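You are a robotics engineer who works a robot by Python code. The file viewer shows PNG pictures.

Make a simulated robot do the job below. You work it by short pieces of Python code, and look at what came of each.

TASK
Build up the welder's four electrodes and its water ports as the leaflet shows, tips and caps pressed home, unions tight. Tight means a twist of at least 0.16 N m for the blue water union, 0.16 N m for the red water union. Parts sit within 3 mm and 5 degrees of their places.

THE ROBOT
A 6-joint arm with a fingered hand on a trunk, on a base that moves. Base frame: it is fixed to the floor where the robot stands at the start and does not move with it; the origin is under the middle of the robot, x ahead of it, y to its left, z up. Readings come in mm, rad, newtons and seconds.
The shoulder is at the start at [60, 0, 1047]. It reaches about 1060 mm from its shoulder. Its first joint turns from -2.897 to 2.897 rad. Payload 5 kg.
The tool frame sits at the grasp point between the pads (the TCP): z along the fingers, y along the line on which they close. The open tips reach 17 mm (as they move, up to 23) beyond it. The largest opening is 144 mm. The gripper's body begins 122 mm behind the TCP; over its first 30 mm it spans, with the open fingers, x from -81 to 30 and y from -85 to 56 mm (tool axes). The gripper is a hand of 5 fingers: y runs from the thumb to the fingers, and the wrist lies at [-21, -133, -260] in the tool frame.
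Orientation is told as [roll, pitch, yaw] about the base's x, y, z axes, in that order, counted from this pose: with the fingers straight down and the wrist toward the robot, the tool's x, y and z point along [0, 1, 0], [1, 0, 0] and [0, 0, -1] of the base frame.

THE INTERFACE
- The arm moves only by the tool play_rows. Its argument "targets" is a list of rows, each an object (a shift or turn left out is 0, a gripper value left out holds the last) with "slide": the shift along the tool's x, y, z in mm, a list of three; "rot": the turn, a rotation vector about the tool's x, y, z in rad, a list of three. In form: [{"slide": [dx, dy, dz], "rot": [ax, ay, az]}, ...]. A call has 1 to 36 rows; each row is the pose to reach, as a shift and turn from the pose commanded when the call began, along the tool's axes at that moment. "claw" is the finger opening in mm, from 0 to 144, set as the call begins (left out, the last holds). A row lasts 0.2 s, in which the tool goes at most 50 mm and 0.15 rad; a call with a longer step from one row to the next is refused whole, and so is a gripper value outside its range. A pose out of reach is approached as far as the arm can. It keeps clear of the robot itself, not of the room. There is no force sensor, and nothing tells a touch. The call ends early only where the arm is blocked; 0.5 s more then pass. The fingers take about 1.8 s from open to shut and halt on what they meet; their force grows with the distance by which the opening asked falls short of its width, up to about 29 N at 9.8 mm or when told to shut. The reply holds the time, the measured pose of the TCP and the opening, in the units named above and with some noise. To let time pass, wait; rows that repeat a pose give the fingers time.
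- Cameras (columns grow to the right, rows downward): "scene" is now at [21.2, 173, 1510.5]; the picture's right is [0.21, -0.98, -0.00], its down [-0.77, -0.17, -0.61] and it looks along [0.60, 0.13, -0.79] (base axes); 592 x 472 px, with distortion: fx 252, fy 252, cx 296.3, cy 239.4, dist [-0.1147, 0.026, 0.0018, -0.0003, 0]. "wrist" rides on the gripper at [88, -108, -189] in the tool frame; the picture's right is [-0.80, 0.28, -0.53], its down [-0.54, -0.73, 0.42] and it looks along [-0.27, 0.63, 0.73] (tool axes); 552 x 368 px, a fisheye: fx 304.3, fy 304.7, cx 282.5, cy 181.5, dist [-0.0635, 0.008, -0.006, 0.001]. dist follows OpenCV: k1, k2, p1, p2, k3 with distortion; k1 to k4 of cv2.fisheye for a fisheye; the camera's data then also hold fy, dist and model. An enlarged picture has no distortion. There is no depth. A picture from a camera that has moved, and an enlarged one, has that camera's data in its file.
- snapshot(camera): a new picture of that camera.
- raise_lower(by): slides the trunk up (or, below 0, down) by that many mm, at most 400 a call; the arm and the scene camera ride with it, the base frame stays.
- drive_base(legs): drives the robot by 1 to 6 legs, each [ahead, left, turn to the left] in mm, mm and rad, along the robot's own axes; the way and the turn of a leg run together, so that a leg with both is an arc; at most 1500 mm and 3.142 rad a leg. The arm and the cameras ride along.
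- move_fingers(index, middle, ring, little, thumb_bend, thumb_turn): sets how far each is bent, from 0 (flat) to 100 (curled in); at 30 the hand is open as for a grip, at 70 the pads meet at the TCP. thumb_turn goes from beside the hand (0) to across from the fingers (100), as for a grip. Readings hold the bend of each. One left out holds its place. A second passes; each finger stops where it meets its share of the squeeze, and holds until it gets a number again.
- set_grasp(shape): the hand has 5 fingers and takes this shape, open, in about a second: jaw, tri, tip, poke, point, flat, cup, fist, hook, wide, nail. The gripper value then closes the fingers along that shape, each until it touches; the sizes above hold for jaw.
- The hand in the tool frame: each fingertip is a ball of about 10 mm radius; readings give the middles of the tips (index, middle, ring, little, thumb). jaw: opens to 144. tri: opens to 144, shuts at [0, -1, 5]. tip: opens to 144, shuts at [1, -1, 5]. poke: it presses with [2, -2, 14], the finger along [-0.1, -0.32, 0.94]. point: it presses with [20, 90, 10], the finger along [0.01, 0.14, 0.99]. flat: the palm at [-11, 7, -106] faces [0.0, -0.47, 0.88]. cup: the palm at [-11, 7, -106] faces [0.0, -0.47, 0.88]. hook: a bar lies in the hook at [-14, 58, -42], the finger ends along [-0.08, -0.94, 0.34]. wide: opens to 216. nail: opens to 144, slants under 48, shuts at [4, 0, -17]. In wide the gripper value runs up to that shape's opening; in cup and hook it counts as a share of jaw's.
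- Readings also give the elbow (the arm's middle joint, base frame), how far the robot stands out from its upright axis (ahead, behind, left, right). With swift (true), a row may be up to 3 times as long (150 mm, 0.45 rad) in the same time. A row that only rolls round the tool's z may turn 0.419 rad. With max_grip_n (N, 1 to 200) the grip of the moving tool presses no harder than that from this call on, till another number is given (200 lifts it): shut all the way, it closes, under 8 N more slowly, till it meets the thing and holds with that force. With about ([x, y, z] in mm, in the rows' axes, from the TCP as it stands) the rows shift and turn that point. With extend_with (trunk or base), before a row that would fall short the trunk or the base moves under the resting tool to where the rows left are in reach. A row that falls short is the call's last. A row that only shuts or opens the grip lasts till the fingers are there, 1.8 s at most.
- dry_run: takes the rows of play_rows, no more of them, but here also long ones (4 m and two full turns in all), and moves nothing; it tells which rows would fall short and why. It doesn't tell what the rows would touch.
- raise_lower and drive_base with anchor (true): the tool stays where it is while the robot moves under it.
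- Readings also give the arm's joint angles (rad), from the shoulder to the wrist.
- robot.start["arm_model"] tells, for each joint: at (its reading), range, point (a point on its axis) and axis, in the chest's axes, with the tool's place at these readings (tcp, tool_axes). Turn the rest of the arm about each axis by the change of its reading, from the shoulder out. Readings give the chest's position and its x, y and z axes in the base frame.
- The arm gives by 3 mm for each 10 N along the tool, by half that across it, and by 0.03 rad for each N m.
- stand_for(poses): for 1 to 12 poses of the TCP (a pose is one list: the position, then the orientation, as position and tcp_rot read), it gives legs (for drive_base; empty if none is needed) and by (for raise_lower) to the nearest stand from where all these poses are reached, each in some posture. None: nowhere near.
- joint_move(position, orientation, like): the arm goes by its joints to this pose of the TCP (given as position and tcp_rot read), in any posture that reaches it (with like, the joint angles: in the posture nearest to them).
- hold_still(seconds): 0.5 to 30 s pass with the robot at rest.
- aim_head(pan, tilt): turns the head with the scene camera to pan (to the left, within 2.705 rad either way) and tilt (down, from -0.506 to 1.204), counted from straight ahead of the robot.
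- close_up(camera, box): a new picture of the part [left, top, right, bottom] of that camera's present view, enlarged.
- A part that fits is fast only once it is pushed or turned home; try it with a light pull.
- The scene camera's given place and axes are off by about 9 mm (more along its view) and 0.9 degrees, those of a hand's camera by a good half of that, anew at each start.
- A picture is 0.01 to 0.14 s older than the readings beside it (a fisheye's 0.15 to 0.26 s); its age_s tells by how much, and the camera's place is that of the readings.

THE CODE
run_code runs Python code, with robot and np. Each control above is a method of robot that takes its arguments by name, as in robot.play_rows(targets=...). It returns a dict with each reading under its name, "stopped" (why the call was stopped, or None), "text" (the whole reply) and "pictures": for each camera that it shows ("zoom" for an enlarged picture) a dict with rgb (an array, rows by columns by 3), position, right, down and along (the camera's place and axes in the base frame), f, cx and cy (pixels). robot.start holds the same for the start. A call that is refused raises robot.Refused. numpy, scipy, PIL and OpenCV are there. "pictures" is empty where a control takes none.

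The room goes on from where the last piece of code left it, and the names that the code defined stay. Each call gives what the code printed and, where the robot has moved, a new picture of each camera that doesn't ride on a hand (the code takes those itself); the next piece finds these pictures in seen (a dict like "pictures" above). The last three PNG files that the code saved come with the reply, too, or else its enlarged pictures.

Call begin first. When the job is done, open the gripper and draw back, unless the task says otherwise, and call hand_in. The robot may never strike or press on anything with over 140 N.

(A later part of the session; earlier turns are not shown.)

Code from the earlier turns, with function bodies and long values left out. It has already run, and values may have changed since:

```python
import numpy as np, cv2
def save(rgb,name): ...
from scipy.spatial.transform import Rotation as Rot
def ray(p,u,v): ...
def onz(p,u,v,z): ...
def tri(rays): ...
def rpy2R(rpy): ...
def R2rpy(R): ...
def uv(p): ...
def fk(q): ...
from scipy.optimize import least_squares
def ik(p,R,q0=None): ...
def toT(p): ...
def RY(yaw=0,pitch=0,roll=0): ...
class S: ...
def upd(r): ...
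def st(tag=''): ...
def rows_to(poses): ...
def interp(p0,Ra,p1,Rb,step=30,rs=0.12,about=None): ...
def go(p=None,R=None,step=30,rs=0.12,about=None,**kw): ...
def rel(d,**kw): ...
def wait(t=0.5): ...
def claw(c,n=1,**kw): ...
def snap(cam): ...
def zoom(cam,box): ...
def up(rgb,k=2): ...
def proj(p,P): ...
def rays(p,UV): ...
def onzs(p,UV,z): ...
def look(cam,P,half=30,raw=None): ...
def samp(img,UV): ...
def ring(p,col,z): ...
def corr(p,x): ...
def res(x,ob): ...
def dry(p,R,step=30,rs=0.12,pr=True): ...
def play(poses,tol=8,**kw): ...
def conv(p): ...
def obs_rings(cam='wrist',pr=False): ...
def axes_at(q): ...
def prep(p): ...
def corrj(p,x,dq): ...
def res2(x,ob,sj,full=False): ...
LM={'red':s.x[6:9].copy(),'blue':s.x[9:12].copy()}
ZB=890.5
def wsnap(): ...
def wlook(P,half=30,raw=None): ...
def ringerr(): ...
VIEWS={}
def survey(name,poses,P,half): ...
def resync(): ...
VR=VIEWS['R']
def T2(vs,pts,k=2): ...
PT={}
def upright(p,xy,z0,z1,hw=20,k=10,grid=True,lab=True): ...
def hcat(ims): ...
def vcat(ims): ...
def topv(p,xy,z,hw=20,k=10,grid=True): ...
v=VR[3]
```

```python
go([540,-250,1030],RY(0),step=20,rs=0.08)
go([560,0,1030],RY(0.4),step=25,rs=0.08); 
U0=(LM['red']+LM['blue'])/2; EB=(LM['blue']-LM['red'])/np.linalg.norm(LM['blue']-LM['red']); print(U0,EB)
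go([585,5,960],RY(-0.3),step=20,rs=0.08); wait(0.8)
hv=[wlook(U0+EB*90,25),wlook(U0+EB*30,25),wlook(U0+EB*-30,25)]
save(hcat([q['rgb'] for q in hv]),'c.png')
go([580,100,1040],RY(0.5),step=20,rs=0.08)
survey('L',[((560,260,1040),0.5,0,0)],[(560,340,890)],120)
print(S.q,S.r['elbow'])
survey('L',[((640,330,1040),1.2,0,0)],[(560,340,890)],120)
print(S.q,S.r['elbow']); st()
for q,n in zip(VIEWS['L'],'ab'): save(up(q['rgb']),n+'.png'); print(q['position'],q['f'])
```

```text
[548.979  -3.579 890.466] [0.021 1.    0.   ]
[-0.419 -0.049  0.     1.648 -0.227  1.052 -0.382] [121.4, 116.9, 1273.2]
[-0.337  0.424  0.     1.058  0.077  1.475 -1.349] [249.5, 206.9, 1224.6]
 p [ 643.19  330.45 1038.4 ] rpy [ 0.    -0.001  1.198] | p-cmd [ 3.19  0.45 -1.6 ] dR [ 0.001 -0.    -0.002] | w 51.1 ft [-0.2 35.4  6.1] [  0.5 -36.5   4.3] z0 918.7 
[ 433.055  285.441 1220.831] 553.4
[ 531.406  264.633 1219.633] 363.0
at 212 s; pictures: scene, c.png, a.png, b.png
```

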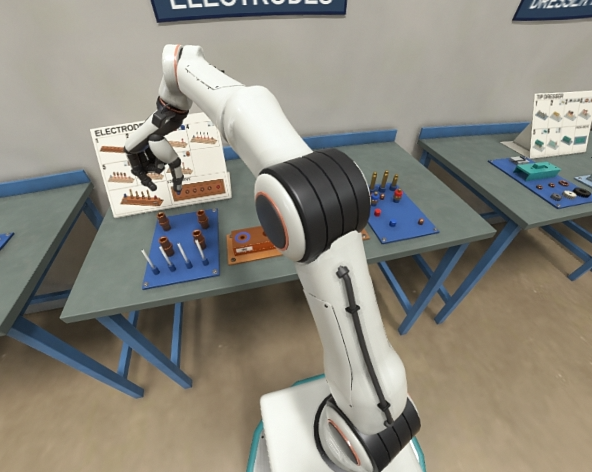

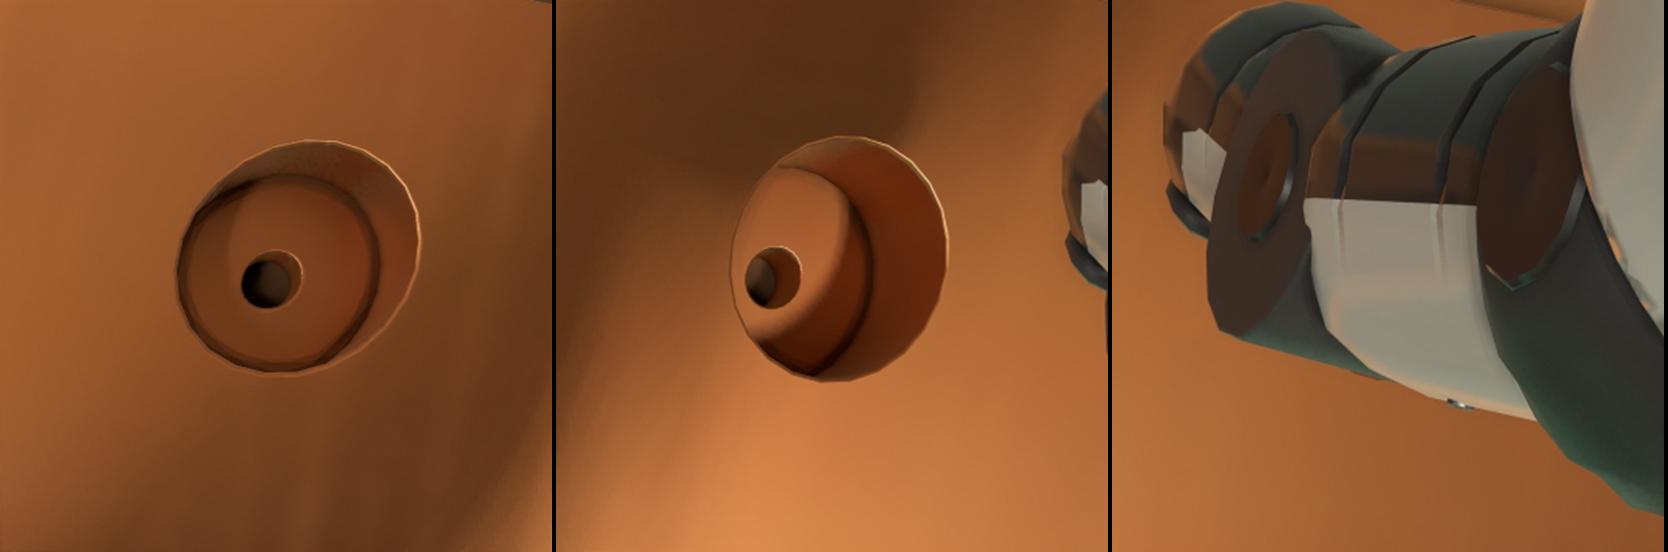

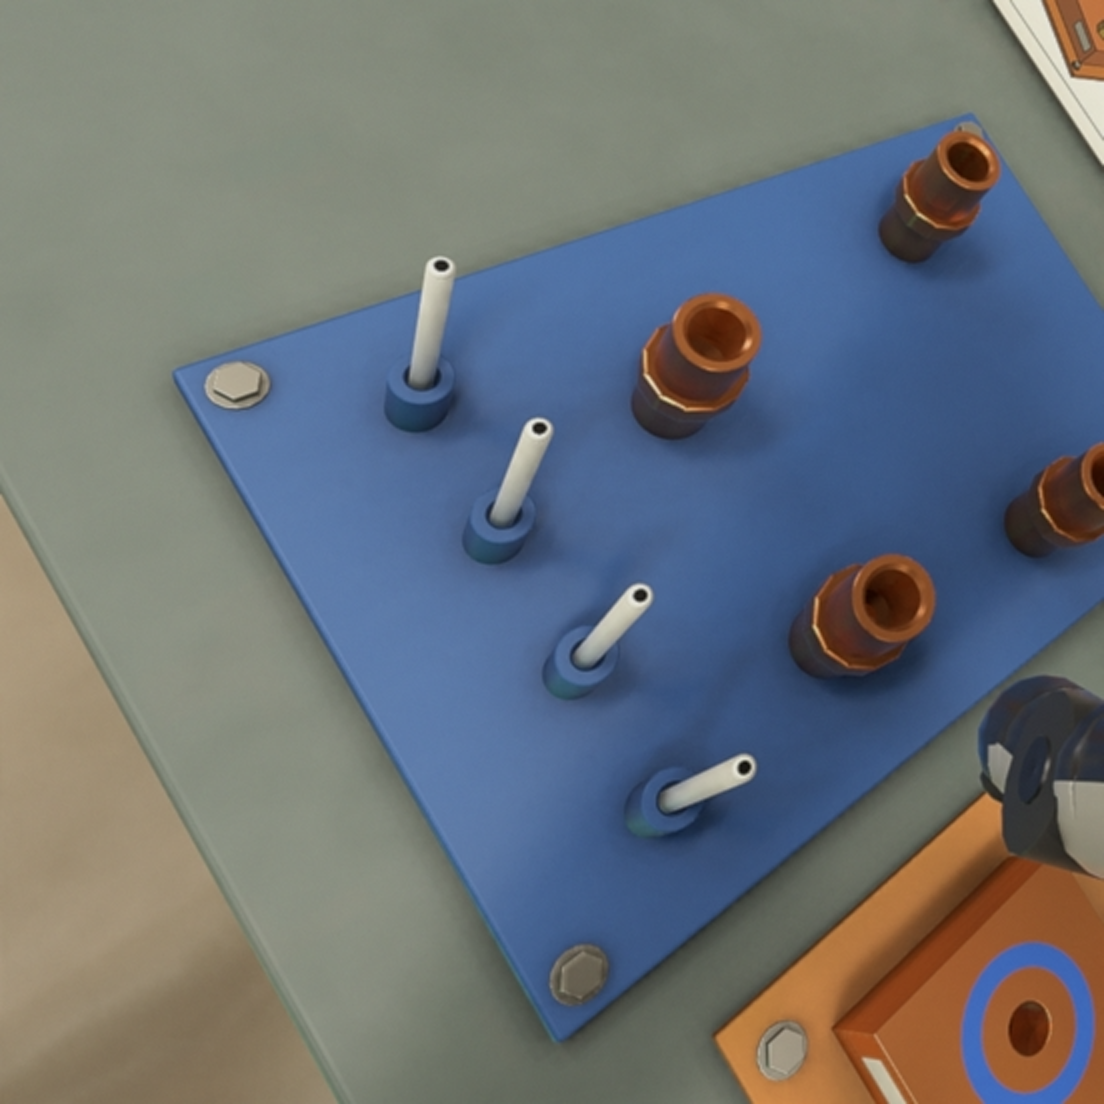

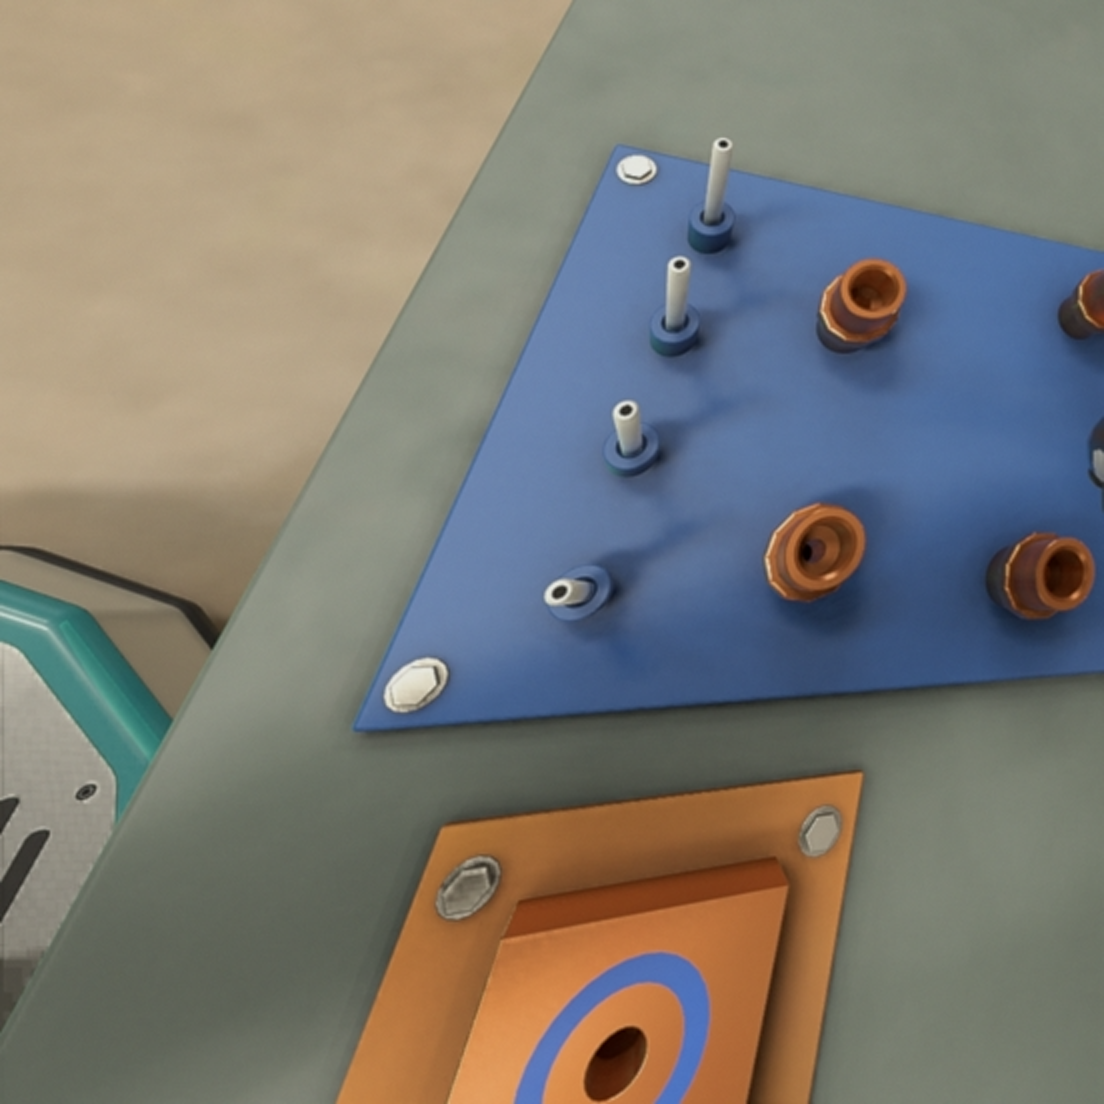

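```python
VL=VIEWS['L']
for nm,pts in dict(t1=[(744,767),(560,592)],t2=[(640,595),(626,410)],t3=[(539,428),(679,264)],t4=[(441,265),(723,144)],h1=[(894,598),(827,545)],h2=[(716,333),(874,287)],boltL1=[(580,974),(415,685)],boltL2=[(237,381),(636,167)],bluehole=[(1029,1027),(616,1064)]).items():
    P,e=T2(VL,pts); PT[nm]=P; print(nm,P,np.round(e,2))
go([640,100,1040],RY(1.2),step=25,rs=0.08)
go([640,-80,1000],RY(1.15),step=25,rs=0.08); wait()
ims=[]
def sideview(p,ys=(-90,110),zs=(-130,30),k=4,x=0):
    yy=np.arange(ys[0]*k,ys[1]*k+1)/k; zz=np.arange(zs[0]*k,zs[1]*k+1)/k
    P=S.p+x*S.R[:,0]+yy[None,::-1,None]*S.R[:,1]+zz[:,None,None]*S.R[:,2]
    m=proj(p,P.reshape(-1,3)).reshape(len(zz),len(yy),2).astype(np.float32)
    im=cv2.remap(np.ascontiguousarray(p['rgb']),m[...,0],m[...,1],cv2.INTER_CUBIC)
    for a in range(ys[0],ys[1]+1,10):
        for b in range(zs[0],zs[1]+1,10): cv2.circle(im,(int((ys[1]-a)*k),int((b-zs[0])*k)),1,(255,255,0) if a and b else (0,255,255),-1)
    return im
raw=snap('scene'); print(raw['position'],raw['chest'])
SC=[look('scene',LM['red'],90,raw),look('scene',LM['blue'],90,raw),look('scene',[540,320,890],130,raw)]
for sh,c in (('tip',26),('tri',30)):
    upd(robot.set_grasp(shape=sh)); claw(c); wait(1.5); st(); print(S.ft)
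    ims.append(look('scene',S.p+[0,0,50],130))
save(hcat([sideview(q) for q in ims]),'a.png'); save(up(SC[2]['rgb']),'b.png')
```

```text
t1 [510.86  266.863 943.579] [0.43 0.43]
t2 [511.662 312.854 943.981] [0.38 0.38]
t3 [512.473 358.704 944.281] [0.31 0.31]
t4 [513.405 404.625 944.488] [0.22 0.22]
h1 [577.921 278.046 911.975] [1.01 1.01]
h2 [577.123 372.202 910.87 ] [0.71 0.71]
boltL1 [475.818 243.542 853.157] [0.66 0.66]
boltL2 [479.453 429.52  855.489] [0.44 0.44]
bluehole [554.293 154.56  883.995] [0.66 0.66]
[  27.303  135.721 1390.4  ] [ 48.4  83.2 916.1]
 p [ 641.1   -77.38 1000.  ] rpy [0.003 0.004 1.15 ] | p-cmd [1.1  2.62 0.  ] dR [-0.002  0.004 -0.   ] | w 27.2 ft [ 0.  22.2  5. ] [ -0.3 -24.2   3.6] z0 916.1 
[[  0.   22.2   5. ]
 [-11.8  -4.8 -67.3]
 [-34.7  -9.8 -78.5]
 [-51.7 -12.2 -87.9]
 [ -0.3 -24.2   3.6]]
 p [ 641.1   -77.38 1000.  ] rpy [0.003 0.004 1.15 ] | p-cmd [1.1  2.62 0.  ] dR [-0.002  0.004 -0.   ] | w 31.1 ft [13.7 25.1  6.2] [ -0.1 -26.4   4. ] z0 916.1 
[[ 13.7  25.1   6.2]
 [-11.9  24.5   5.1]
 [-35.7  -9.7 -77.9]
 [-51.7 -12.2 -87.9]
 [ -0.1 -26.4   4. ]]
at 228 s; pictures: scene, a.png, b.png
```

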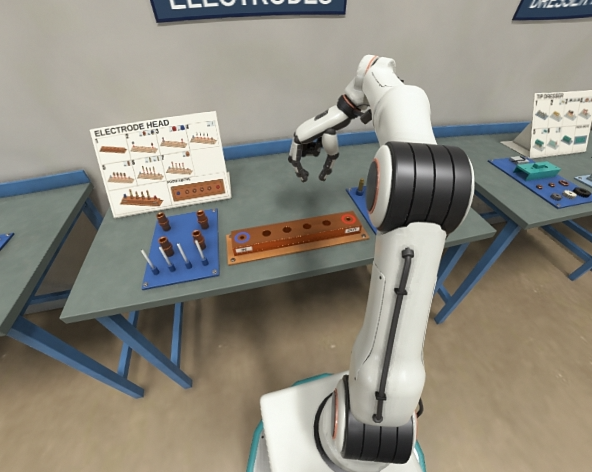

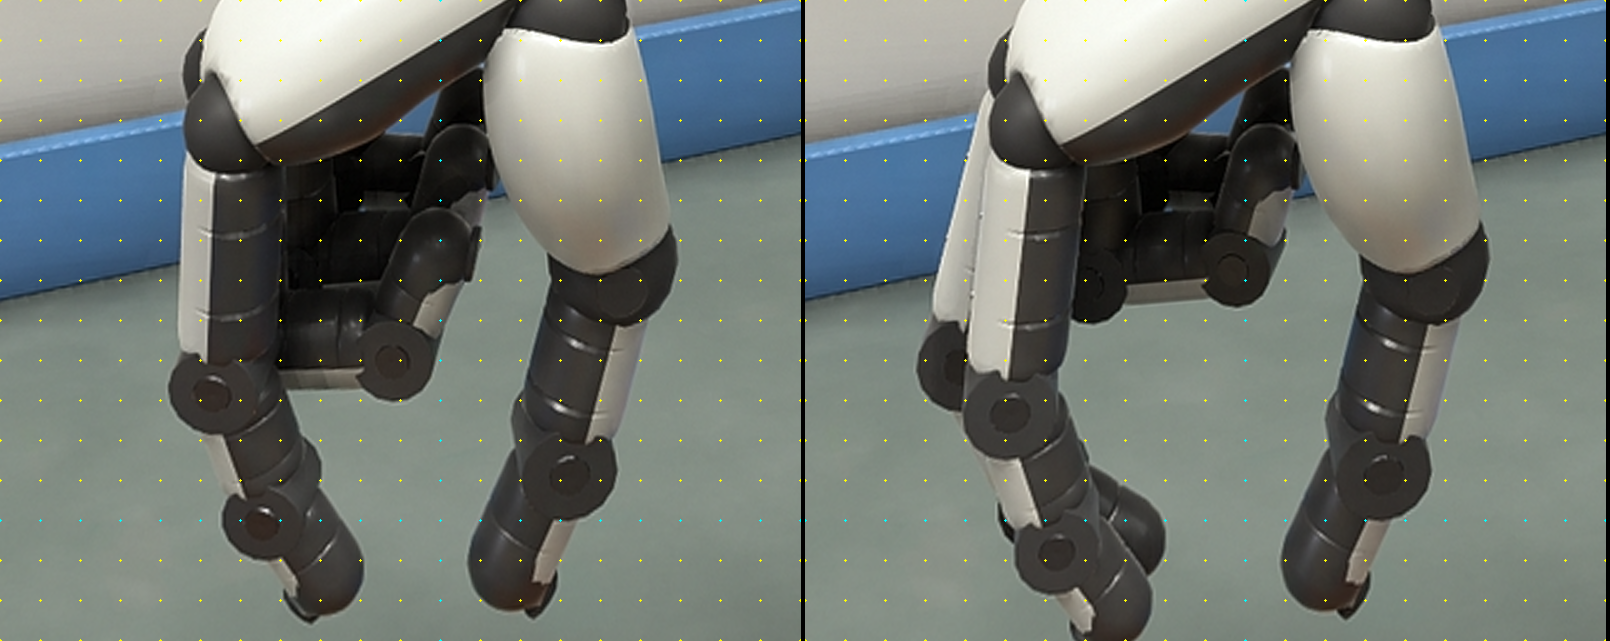

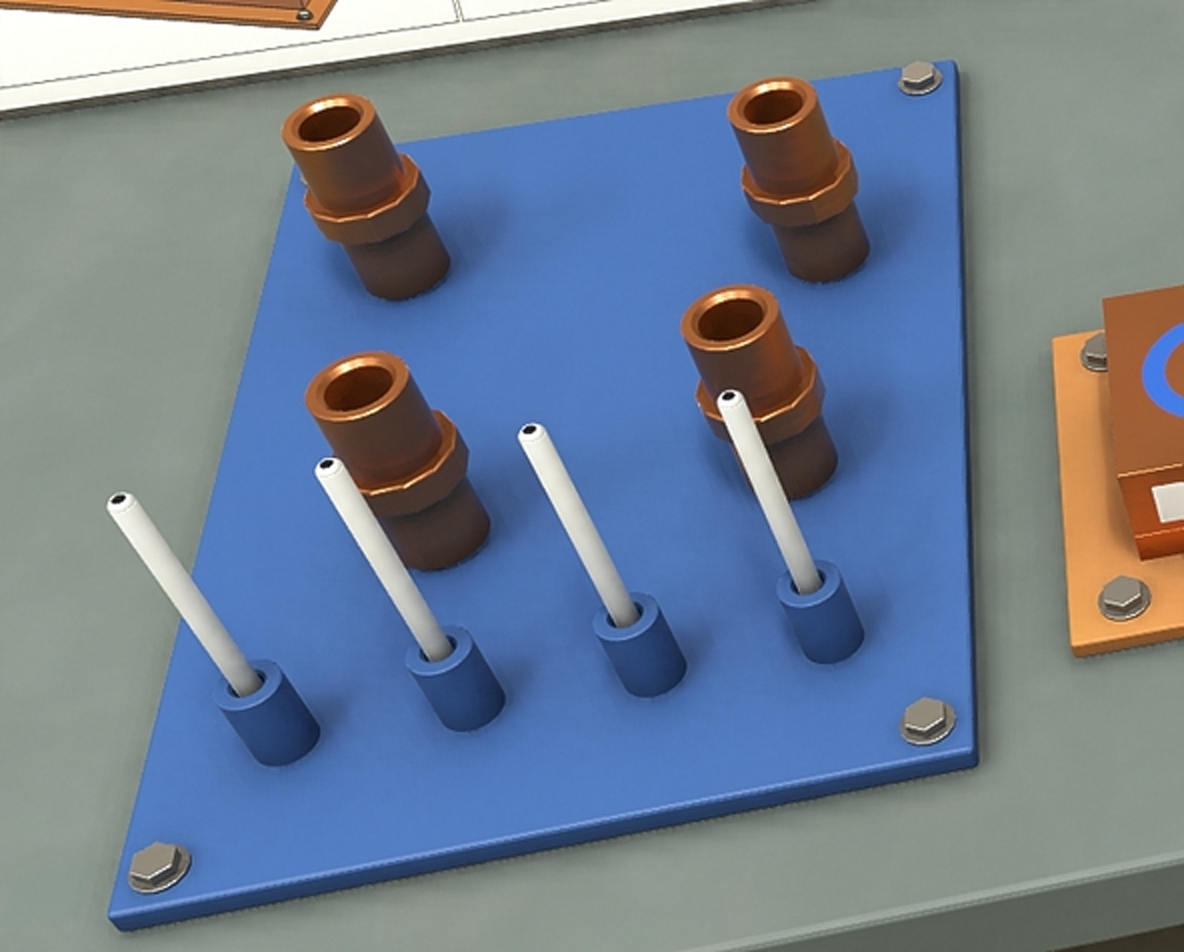

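```python
go([560,-200,1080],RY(0.5),step=25,rs=0.08); go([480,-260,1100],RY(0.0),step=25,rs=0.08); wait(0.8); st()
raw=snap('scene'); print(raw['position'],raw['chest'])
SC=[look('scene',[600,-320,885],130,raw),look('scene',[548,-80,890],130,raw),look('scene',[548,80,890],130,raw),look('scene',[540,320,890],130,raw)]
SCR=[look('scene',LM['red'],60,raw),look('scene',LM['blue'],60,raw)]
save(up(SC[0]['rgb']),'a.png'); save(up(SC[1]['rgb']),'b.png'); save(up(SC[3]['rgb']),'c.png')
```

```text
p [ 480.21 -260.31 1099.7 ] rpy [-0.    -0.004 -0.002] | p-cmd [ 0.21 -0.31 -0.3 ] dR [-0.    -0.004 -0.002] | w 31.1 ft [13.7 25.1  6.2] [ -0.1 -26.4   4. ] z0 917.1 
[  26.2    135.541 1390.5  ] [ 48.1  82.9 917.1]
at 233 s; pictures: scene, a.png, b.png, c.png
```

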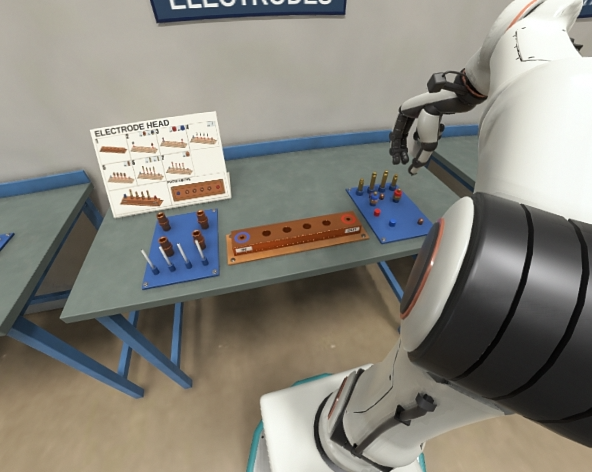

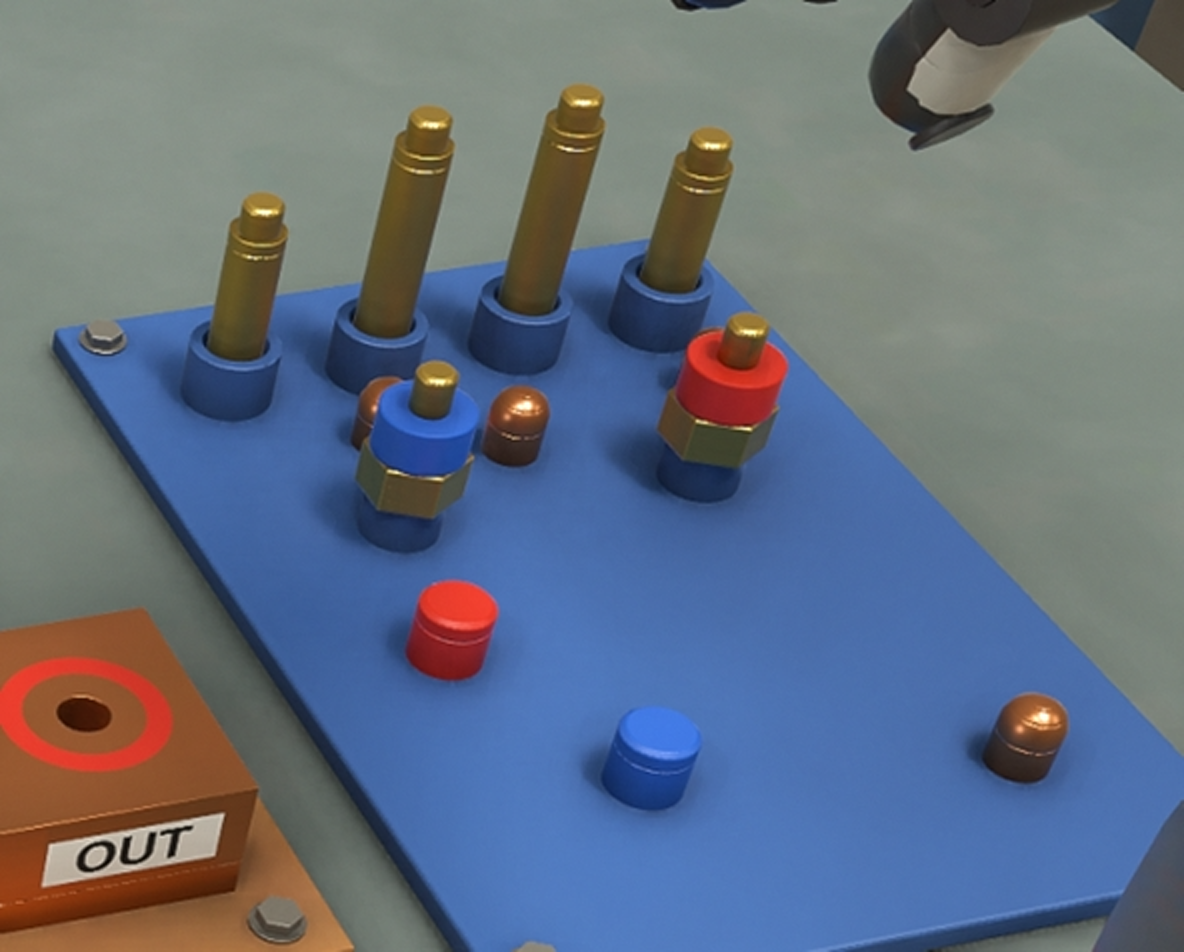

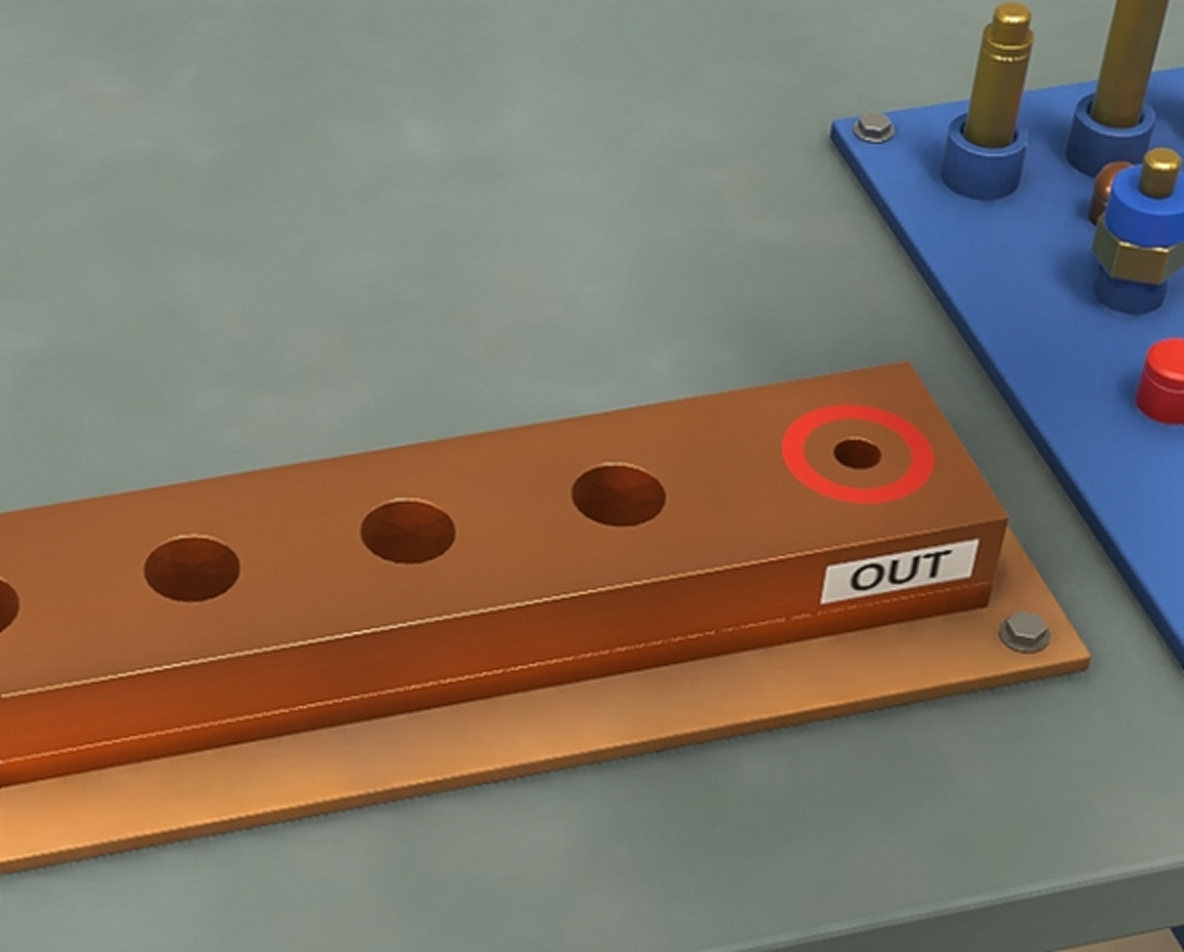

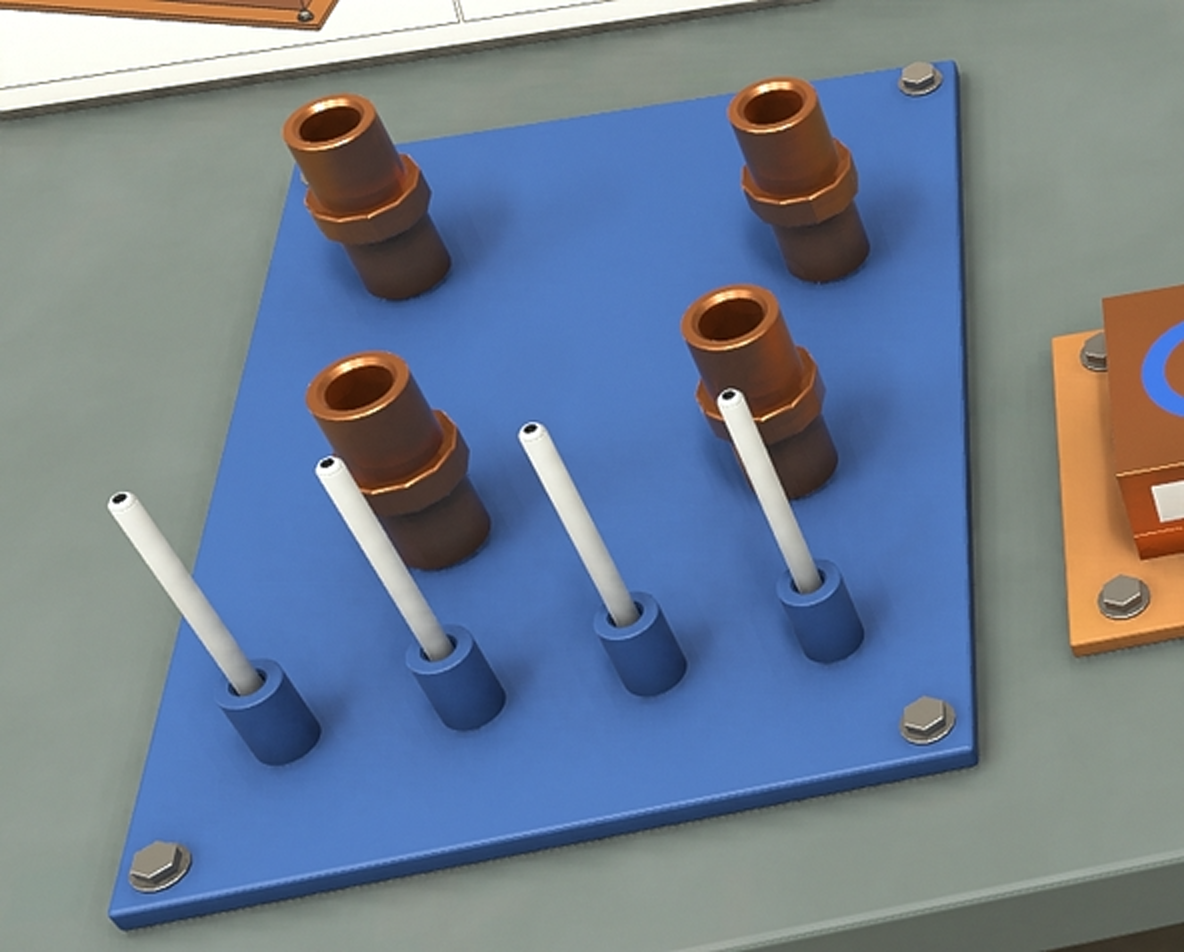

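```python
def corrS(p,x):
    q=dict(p); dR=Rot.from_rotvec(x[3:6]).as_matrix(); q['position']=p['position']+x[:3]
    for k in ('right','down','along'): q[k]=dR@p[k]
    return q
h=lambda p:((p[0]+.5)/2-.5,(p[1]+.5)/2-.5)
B=[]  # name, view key, pic, uv
for nm,pts in dict(ub=[(508,532),(598,354),(630,522),(572,438)],ur=[(1022,838),(715,928),(1079,473),(1026,729)],s1=[(670,112),(912,174),(477,157),(617,108)],s2=[(948,210),None,(757,114),(886,177)],s3=[None,None,(981,124),None],cr=[(154,856),(237,378),(562,862),(283,749)],bolt=[(578,88),(862,125),(308,154),(414,160)]).items():
    for i,p in enumerate(pts):
        if p: B.append((nm,i,VR[i],h(p)))
for nm,pts in dict(t1=[(744,767),(560,592)],t2=[(640,595),(626,410)],t3=[(539,428),(679,264)],t4=[(441,265),(723,144)],h1=[(894,598),(827,545)],h2=[(716,333),(874,287)],h4=[(968,158),None],boltL1=[(580,974),(415,685)],boltL2=[(237,381),(636,167)],blue=[(1029,1027),(616,1064)]).items():
    for i,p in enumerate(pts):
        if p: B.append((nm,4+i,VL[i],h(p)))
for nm,p in dict(ub=(437,371),ur=(747,322),s1=(264,202),s2=(430,116),s3=(582,94),cr=(458,602),bolt=(102,331)).items(): B.append((nm,-1,SC[0],h(p)))
for nm,p in dict(t1=(728,396),t2=(530,429),t3=(327,463),t4=(120,498),h1=(731,317),h2=(357,386),h4=(329,122),boltL1=(926,713),boltL2=(155,858)).items(): B.append((nm,-1,SC[3],h(p)))
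for col,p in zip(('red','blue'),SCR): B.append((col,-1,p,ring(p,col,896)[0]))
names=sorted({b[0] for b in B}); PT.update(red=LM['red'],blue=LM['blue'],s3=PT['s2']+[-1,-45,0],h4=np.array([690,400,912.]))
def unpack(x): return x[:6],x[6:42].reshape(6,6),dict(zip(names,x[42:].reshape(-1,3)))
def resB(x,pr=False):
    xs,xw,P=unpack(x); out=[]
    for nm,i,p,c in B:
        q=corrS(p,xs if i<0 else xw[i]); e=(proj(q,P[nm])[0]-c)*np.linalg.norm(P[nm]-q['position'])/q['f']; out+=list(e/(0.15 if nm in LM and i<0 else 0.3))
        if pr: print(nm,i,e.round(2),end='; ')
    out+=list((xw/[.6,.6,.6,.0025,.0025,.0025]).ravel())+list(xs/[10,10,10,.02,.02,.02])
    out+=list((P['red']-LM['red'])/0.1)+list((P['blue']-LM['blue'])/0.1)
    for a,b in (('bolt','boltL1'),('bolt','boltL2'),('t1','t2'),('t1','t3'),('t1','t4'),('h1','h2'),('h1','h4'),('ub','ur'),('s2','s3')): out.append((P[a][2]-P[b][2])/0.2)
    return np.array(out)
x0=np.r_[np.zeros(42),np.concatenate([PT[n] for n in names])]
s=least_squares(resB,x0,x_scale=np.r_[[1,1,1,.002,.002,.002]*7,np.ones(3*len(names))]); resB(s.x,True)
XS,xw,P=unpack(s.x); print('\n',XS[:3],XS[3:]*1000); print(xw*[1,1,1,1000,1000,1000]); PT.update(P)
for n in names: print(n,P[n].round(1))
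def ssnap(): return corrS(snap('scene'),XS)
def slook(P,half=30,raw=None):
    p=look('scene',P,half,raw or ssnap()); return None if p is None else corrS(p,XS)
SCc=[corrS(p,XS) for p in SC]
for p in ((618,494),(408,531),(192,568)): Q=onzs(SCc[1],h(p),ZB)[0]; print(Q,(Q-U0)@EB,np.cross(Q-U0,EB)[2])
for col,p in zip(('red','blue'),SCR): print(ring(corrS(p,XS),col,ZB)[1:])
PT['s4']=onzs(SCc[0],h((710,136)),PT['s1'][2])[0]; PT['cb']=onzs(SCc[0],h((659,729)),PT['cr'][2])[0]; PT['h3']=onzs(SCc[3],h((773,105)),PT['h1'][2])[0]
print(PT['s4'],PT['cb'],PT['h3'])
save(hcat([upright(SCc[3],PT[n],835,955,22,7) for n in ('t4','h2','h3')]+[upright(SCc[0],PT['ub'],835,955,22,7)]),'a.png')
```

```text
ub 0 [-0.09 -0.4 ]; ub 1 [-0.    0.02]; ub 2 [0.15 0.1 ]; ub 3 [0.17 0.04]; ur 0 [ 0.37 -0.22]; ur 1 [-0.2  -0.21]; ur 2 [0.13 0.1 ]; ur 3 [-0.17 -0.23]; s1 0 [-0.07 -0.29]; s1 1 [ 0.2  -0.16]; s1 2 [0.29 0.37]; s1 3 [ 0.35 -0.04]; s2 0 [0.13 0.11]; s2 2 [0.05 0.05]; s2 3 [-0.17 -0.06]; s3 2 [-0.04  0.04]; cr 0 [-0.34  0.18]; cr 1 [-0.14  0.34]; cr 2 [-0.31 -0.55]; cr 3 [0.   0.07]; bolt 0 [0.12 0.4 ]; bolt 1 [0.15 0.06]; bolt 2 [-0.3  -0.05]; bolt 3 [-0.12  0.18]; t1 4 [ 0.06 -0.06]; t1 5 [-0.16 -0.32]; t2 4 [ 0.03 -0.04]; t2 5 [-0.06 -0.23]; t3 4 [ 0.02 -0.03]; t3 5 [ 0.02 -0.24]; t4 4 [0.07 0.13]; t4 5 [ 0.05 -0.19]; h1 4 [-0.24 -0.48]; h1 5 [-0.01  0.55]; h2 4 [ 0.02 -0.41]; h2 5 [-0.15  0.01]; h4 4 [0.1  0.29]; boltL1 4 [0.22 0.01]; boltL1 5 [-0.11  0.18]; boltL2 4 [-0.13  0.11]; boltL2 5 [0.21 0.07]; blue 4 [-0.1   0.32]; blue 5 [0.16 0.01]; ub -1 [0.02 0.26]; ur -1 [0.3  0.19]; s1 -1 [-0.29  0.3 ]; s2 -1 [-0.08 -0.05]; s3 -1 [ 0.03 -0.08]; cr -1 [ 0.1  -0.18]; bolt -1 [-0.04 -0.21]; t1 -1 [ 0.39 -0.21]; t2 -1 [ 0.26 -0.04]; t3 -1 [0.25 0.06]; t4 -1 [0.05 0.06]; h1 -1 [-0.16  0.09];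 h2 -1 [0.27 0.08]; h4 -1 [-0.25 -0.07]; boltL1 -1 [-0.57 -0.01]; boltL2 -1 [0.01 0.09]; red -1 [ 0.07 -0.07]; blue -1 [-0.15 -0.01]; 
 [-2.119 -6.511 -3.617] [ 10.047 -15.084  -9.819]
[[ 0.399  0.401  0.828  0.075 -1.339  0.35 ]
 [-0.246 -0.145 -0.099 -0.891  0.14  -0.153]
 [ 0.181 -0.003 -0.607  3.048 -1.219 -0.685]
 [ 0.43  -0.239  0.102 -1.519 -0.991  0.136]
 [ 0.423  0.275  0.25   0.158 -0.669 -1.219]
 [-0.703  0.214  0.961 -2.283  2.656 -2.433]]
blue [552.3 156.4 890.5]
bolt [ 734.3 -253.2  862.1]
boltL1 [475.4 244.1 862. ]
boltL2 [479.3 426.8 862.2]
cr [ 576.1 -281.9  876.1]
h1 [576.1 277.8 917.1]
h2 [575.1 370.4 917.1]
h4 [692.  391.8 917. ]
red [ 545.7 -163.5  890.4]
s1 [ 698.8 -276.6  921.6]
s2 [ 697.9 -321.5  941.6]
s3 [ 697.1 -366.7  941.5]
t1 [509.8 267.1 949.7]
t2 [510.7 312.2 949.7]
t3 [511.6 357.3 949.8]
t4 [512.6 402.4 949.8]
ub [ 628.5 -295.2  909.4]
ur [ 626.8 -385.2  909.4]
[546.899 -93.405 890.5  ] -89.85010288858525 -0.21884604036762223
[547.847 -33.512 890.5  ] -29.95036641413237 -0.511252353140453
[549.204  26.429 890.5  ] 30.006219873692768 -0.39739282812959165
(array([ 545.517, -163.373]), np.float64(17.955478345095884), 90, np.float64(0.04552170744735495))
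(array([552.197, 156.212]), np.float64(18.002637670850834), 90, np.float64(0.02750088097251171))
[ 696.642 -411.511  921.598] [ 517.458 -305.371  876.06 ] [665.144 268.037 917.066]
at 233 s; pictures: a.png
```

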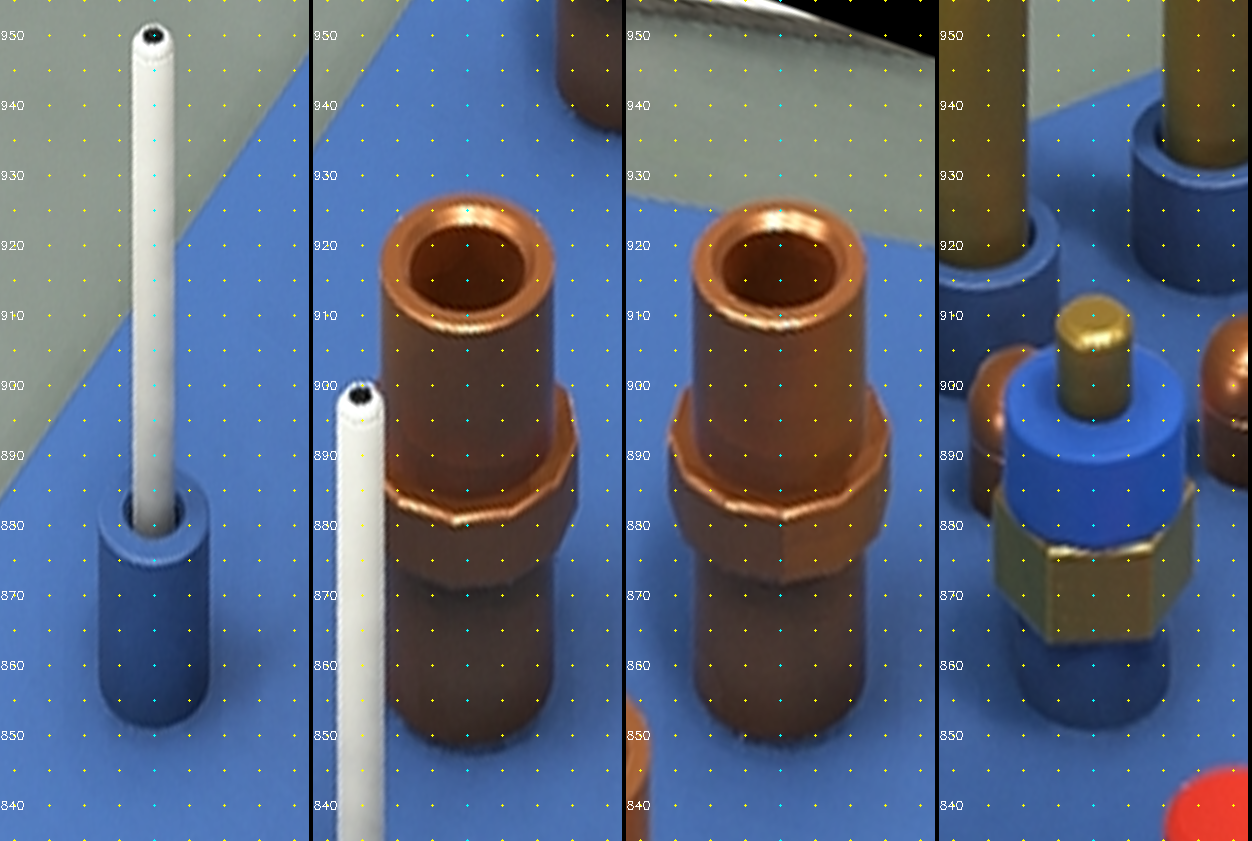

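```python
HOLE=[U0+EB*d for d in (90,30,-30,-90)]
for H in HOLE: H[2]=ZB
def rebase(g=0.35):
    S.cp=S.cp+g*(S.p-S.cp); S.cR=Rot.from_rotvec(g*Rot.from_matrix(S.R@S.cR.T).as_rotvec()).as_matrix()@S.cR
def fgo(p,R=None,n=1,**kw):
    R=S.cR.copy() if R is None else R
    if not isinstance(R,np.ndarray): R=RY(R)
    for i in range(n):
        go(p,R,**kw); wait(0.5)
        if i==n-1 or np.linalg.norm(S.p-S.cp)<0.7: break
        rebase()
def views(xy,z0,z1,hw=32,k=7,name='a.png',extra=None):
    P=np.array([xy[0],xy[1],(z0+z1)/2]); half=max(hw,(z1-z0)*0.42)*1.1
    S.vs=slook(P,half); S.vw=wlook(P,half)
    ims=[upright(v,xy,z0,z1,hw,k) for v in (S.vs,S.vw) if v is not None]
    if extra is not None: ims+=extra
    if name: save(hcat(ims),name)
    az=[np.degrees(np.arctan2(*(P-v['position'])[1::-1])) for v in (S.vs,S.vw) if v is not None]
    S.az=np.radians(az); return ims
claw(42); 
yw=0.87; Rg=RY(yw); G=np.array([*PT['ub'][:2],897.])-Rg[:,1]*1.5
fgo([560,-290,1020],0.5,step=25,rs=0.08); rebase()
fgo(G+[0,0,70],yw,step=20,rs=0.08); st(); rebase()
fgo(G+[0,0,30],yw,step=10); st(); rebase(); print(S.q,S.ft)
views(PT['ub'],850,970,hw=70,k=4); save(up(wsnap()['rgb']),'b.png')
```

```text
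p [ 629.75 -297.37  966.4 ] rpy [-0.001  0.005  0.867] | p-cmd [ 2.21 -0.98 -0.6 ] dR [-0.004  0.003 -0.003] | w 39.1 ft [13.2 31.2  6. ] [ -0.1 -31.4   4.5] z0 917.6 
 p [ 627.97 -296.71  927.7 ] rpy [-0.001  0.005  0.867] | p-cmd [ 0.43 -0.32  0.7 ] dR [-0.004  0.003 -0.003] | w 39.1 ft [13.2 31.2  6. ] [ -0.1 -31.4   4.5] z0 917.6 
[ 0.696  0.609  0.     1.049  0.08   1.803 -2.18 ] [[ 13.2  31.2   6. ]
 [-12.3  31.1   6.1]
 [-35.7  -9.7 -77.9]
 [-51.7 -12.2 -87.9]
 [ -0.1 -31.4   4.5]]
at 240 s; pictures: scene, a.png, b.png
```

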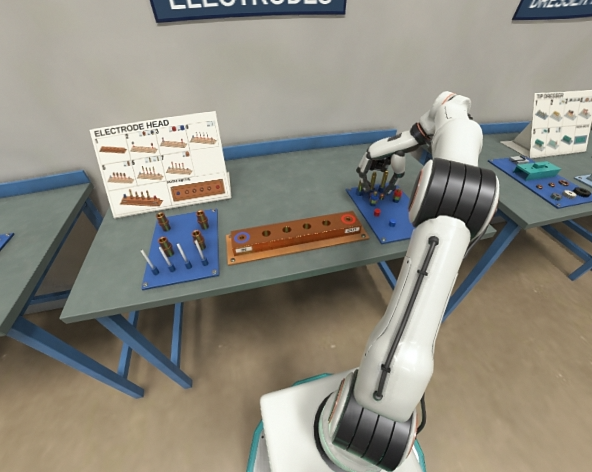

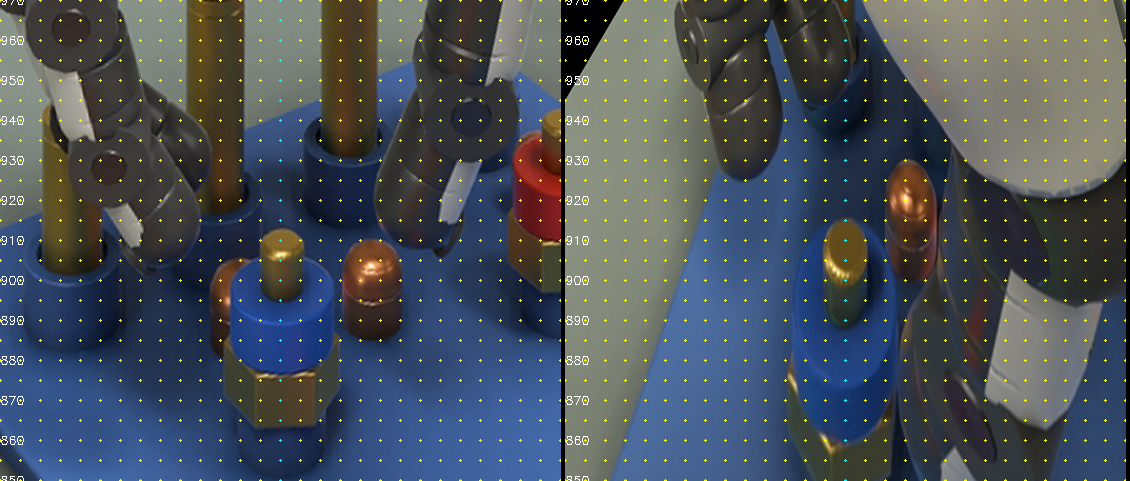

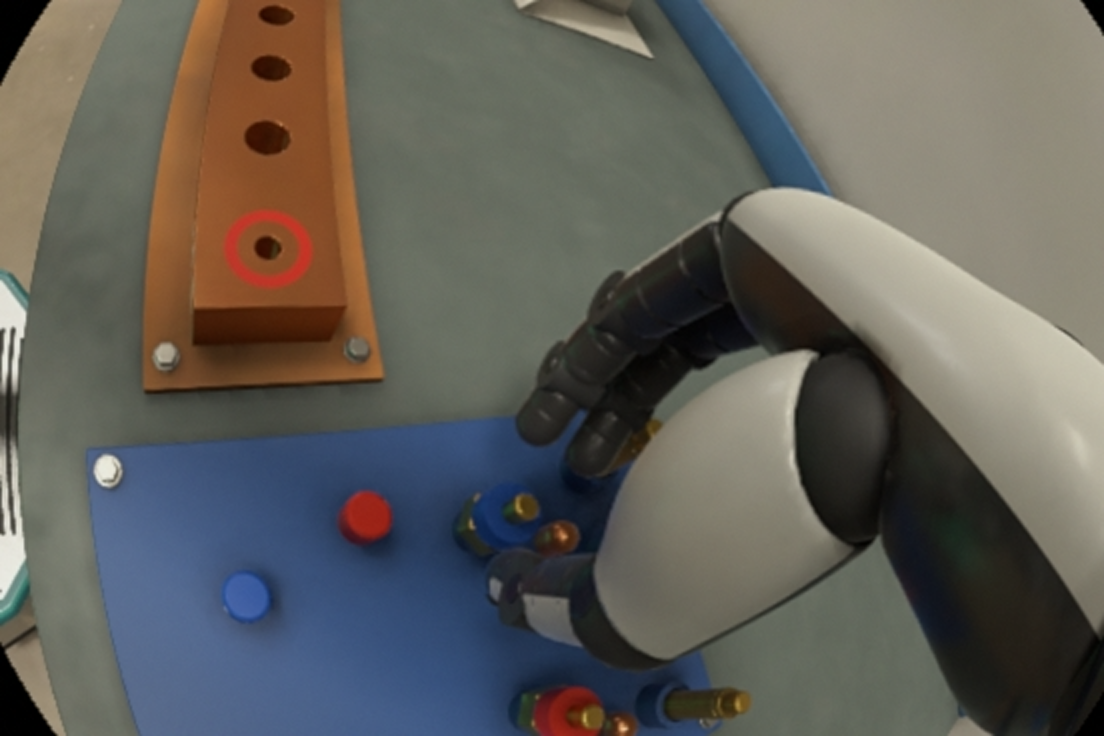

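```python
def tips_overlay(p,idx=(0,1,4),k=2):
    im=up(p['rgb'],k).copy()
    for i in idx:
        C=S.p+S.R@S.ft[i]; d=C-p['position']; d/=np.linalg.norm(d); a=np.cross(d,[0,0,1.]); a/=np.linalg.norm(a); b=np.cross(d,a)
        t=np.linspace(0,2*np.pi,30); q=(proj(p,C+10*(np.cos(t)[:,None]*a+np.sin(t)[:,None]*b))+.5)*k-.5
        for x,y in q: cv2.circle(im,(int(round(x)),int(round(y))),1,(0,255,0),-1)
    return im
fgo(G,yw,step=6); st(); rebase()
views(PT['ub'],850,940,hw=50,k=6); save(hcat([tips_overlay(S.vs,k=1),tips_overlay(S.vw,k=1)]),'b.png')
```

```text
p [ 627.52 -298.14  897.5 ] rpy [-0.001  0.005  0.867] | p-cmd [-0.02 -1.75  0.5 ] dR [-0.004  0.003 -0.003] | w 39.1 ft [13.2 31.2  6. ] [ -0.1 -31.4   4.5] z0 917.6
at 242 s; pictures: scene, a.png, b.png
```

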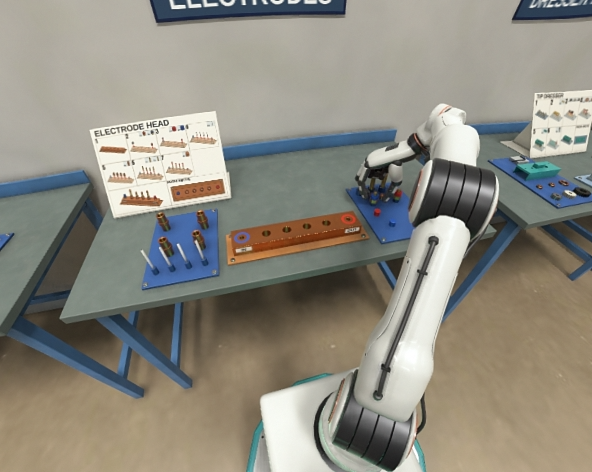

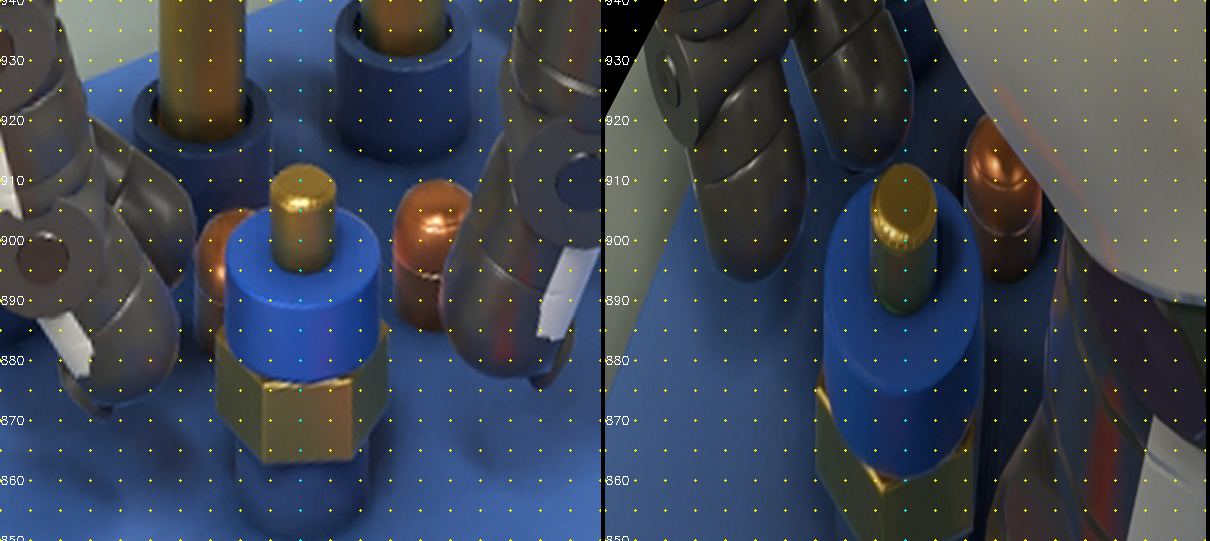

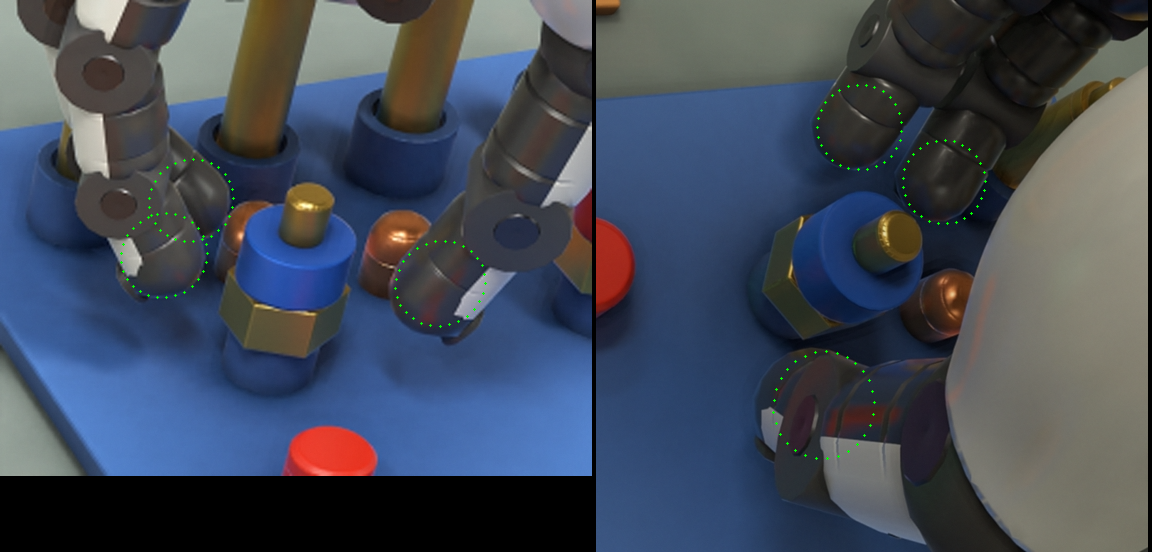

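```python
fgo(G,yw); st()
claw(0,max_grip_n=12); wait(1.0); st(); print(S.ft[[0,1,4]],S.r['bend'])
views(PT['ub'],850,940,hw=50,k=6); save(hcat([tips_overlay(S.vs,k=1),tips_overlay(S.vw,k=1)]),'b.png')
```

```text
p [ 626.34 -295.88  896.1 ] rpy [ 0.004 -0.004  0.875] | p-cmd [-1.2  0.5 -0.9] dR [0.006 0.001 0.005] | w 39.1 ft [13.2 31.2  6. ] [ -0.1 -31.4   4.5] z0 917.6 
 p [ 626.22 -295.95  895.9 ] rpy [ 0.004 -0.004  0.875] | p-cmd [-1.33  0.44 -1.1 ] dR [0.006 0.001 0.005] | w 17.4 ft [11.6 19.   6.2] [ -0.7 -18.4   4.2] z0 917.6 
[[ 11.6  19.    6.2]
 [-13.3  18.5   4.4]
 [ -0.7 -18.4   4.2]] [65.0, 65.0, 100.0, 100.0, 66.0, 100.0]
at 245 s; pictures: scene, a.png, b.png
```

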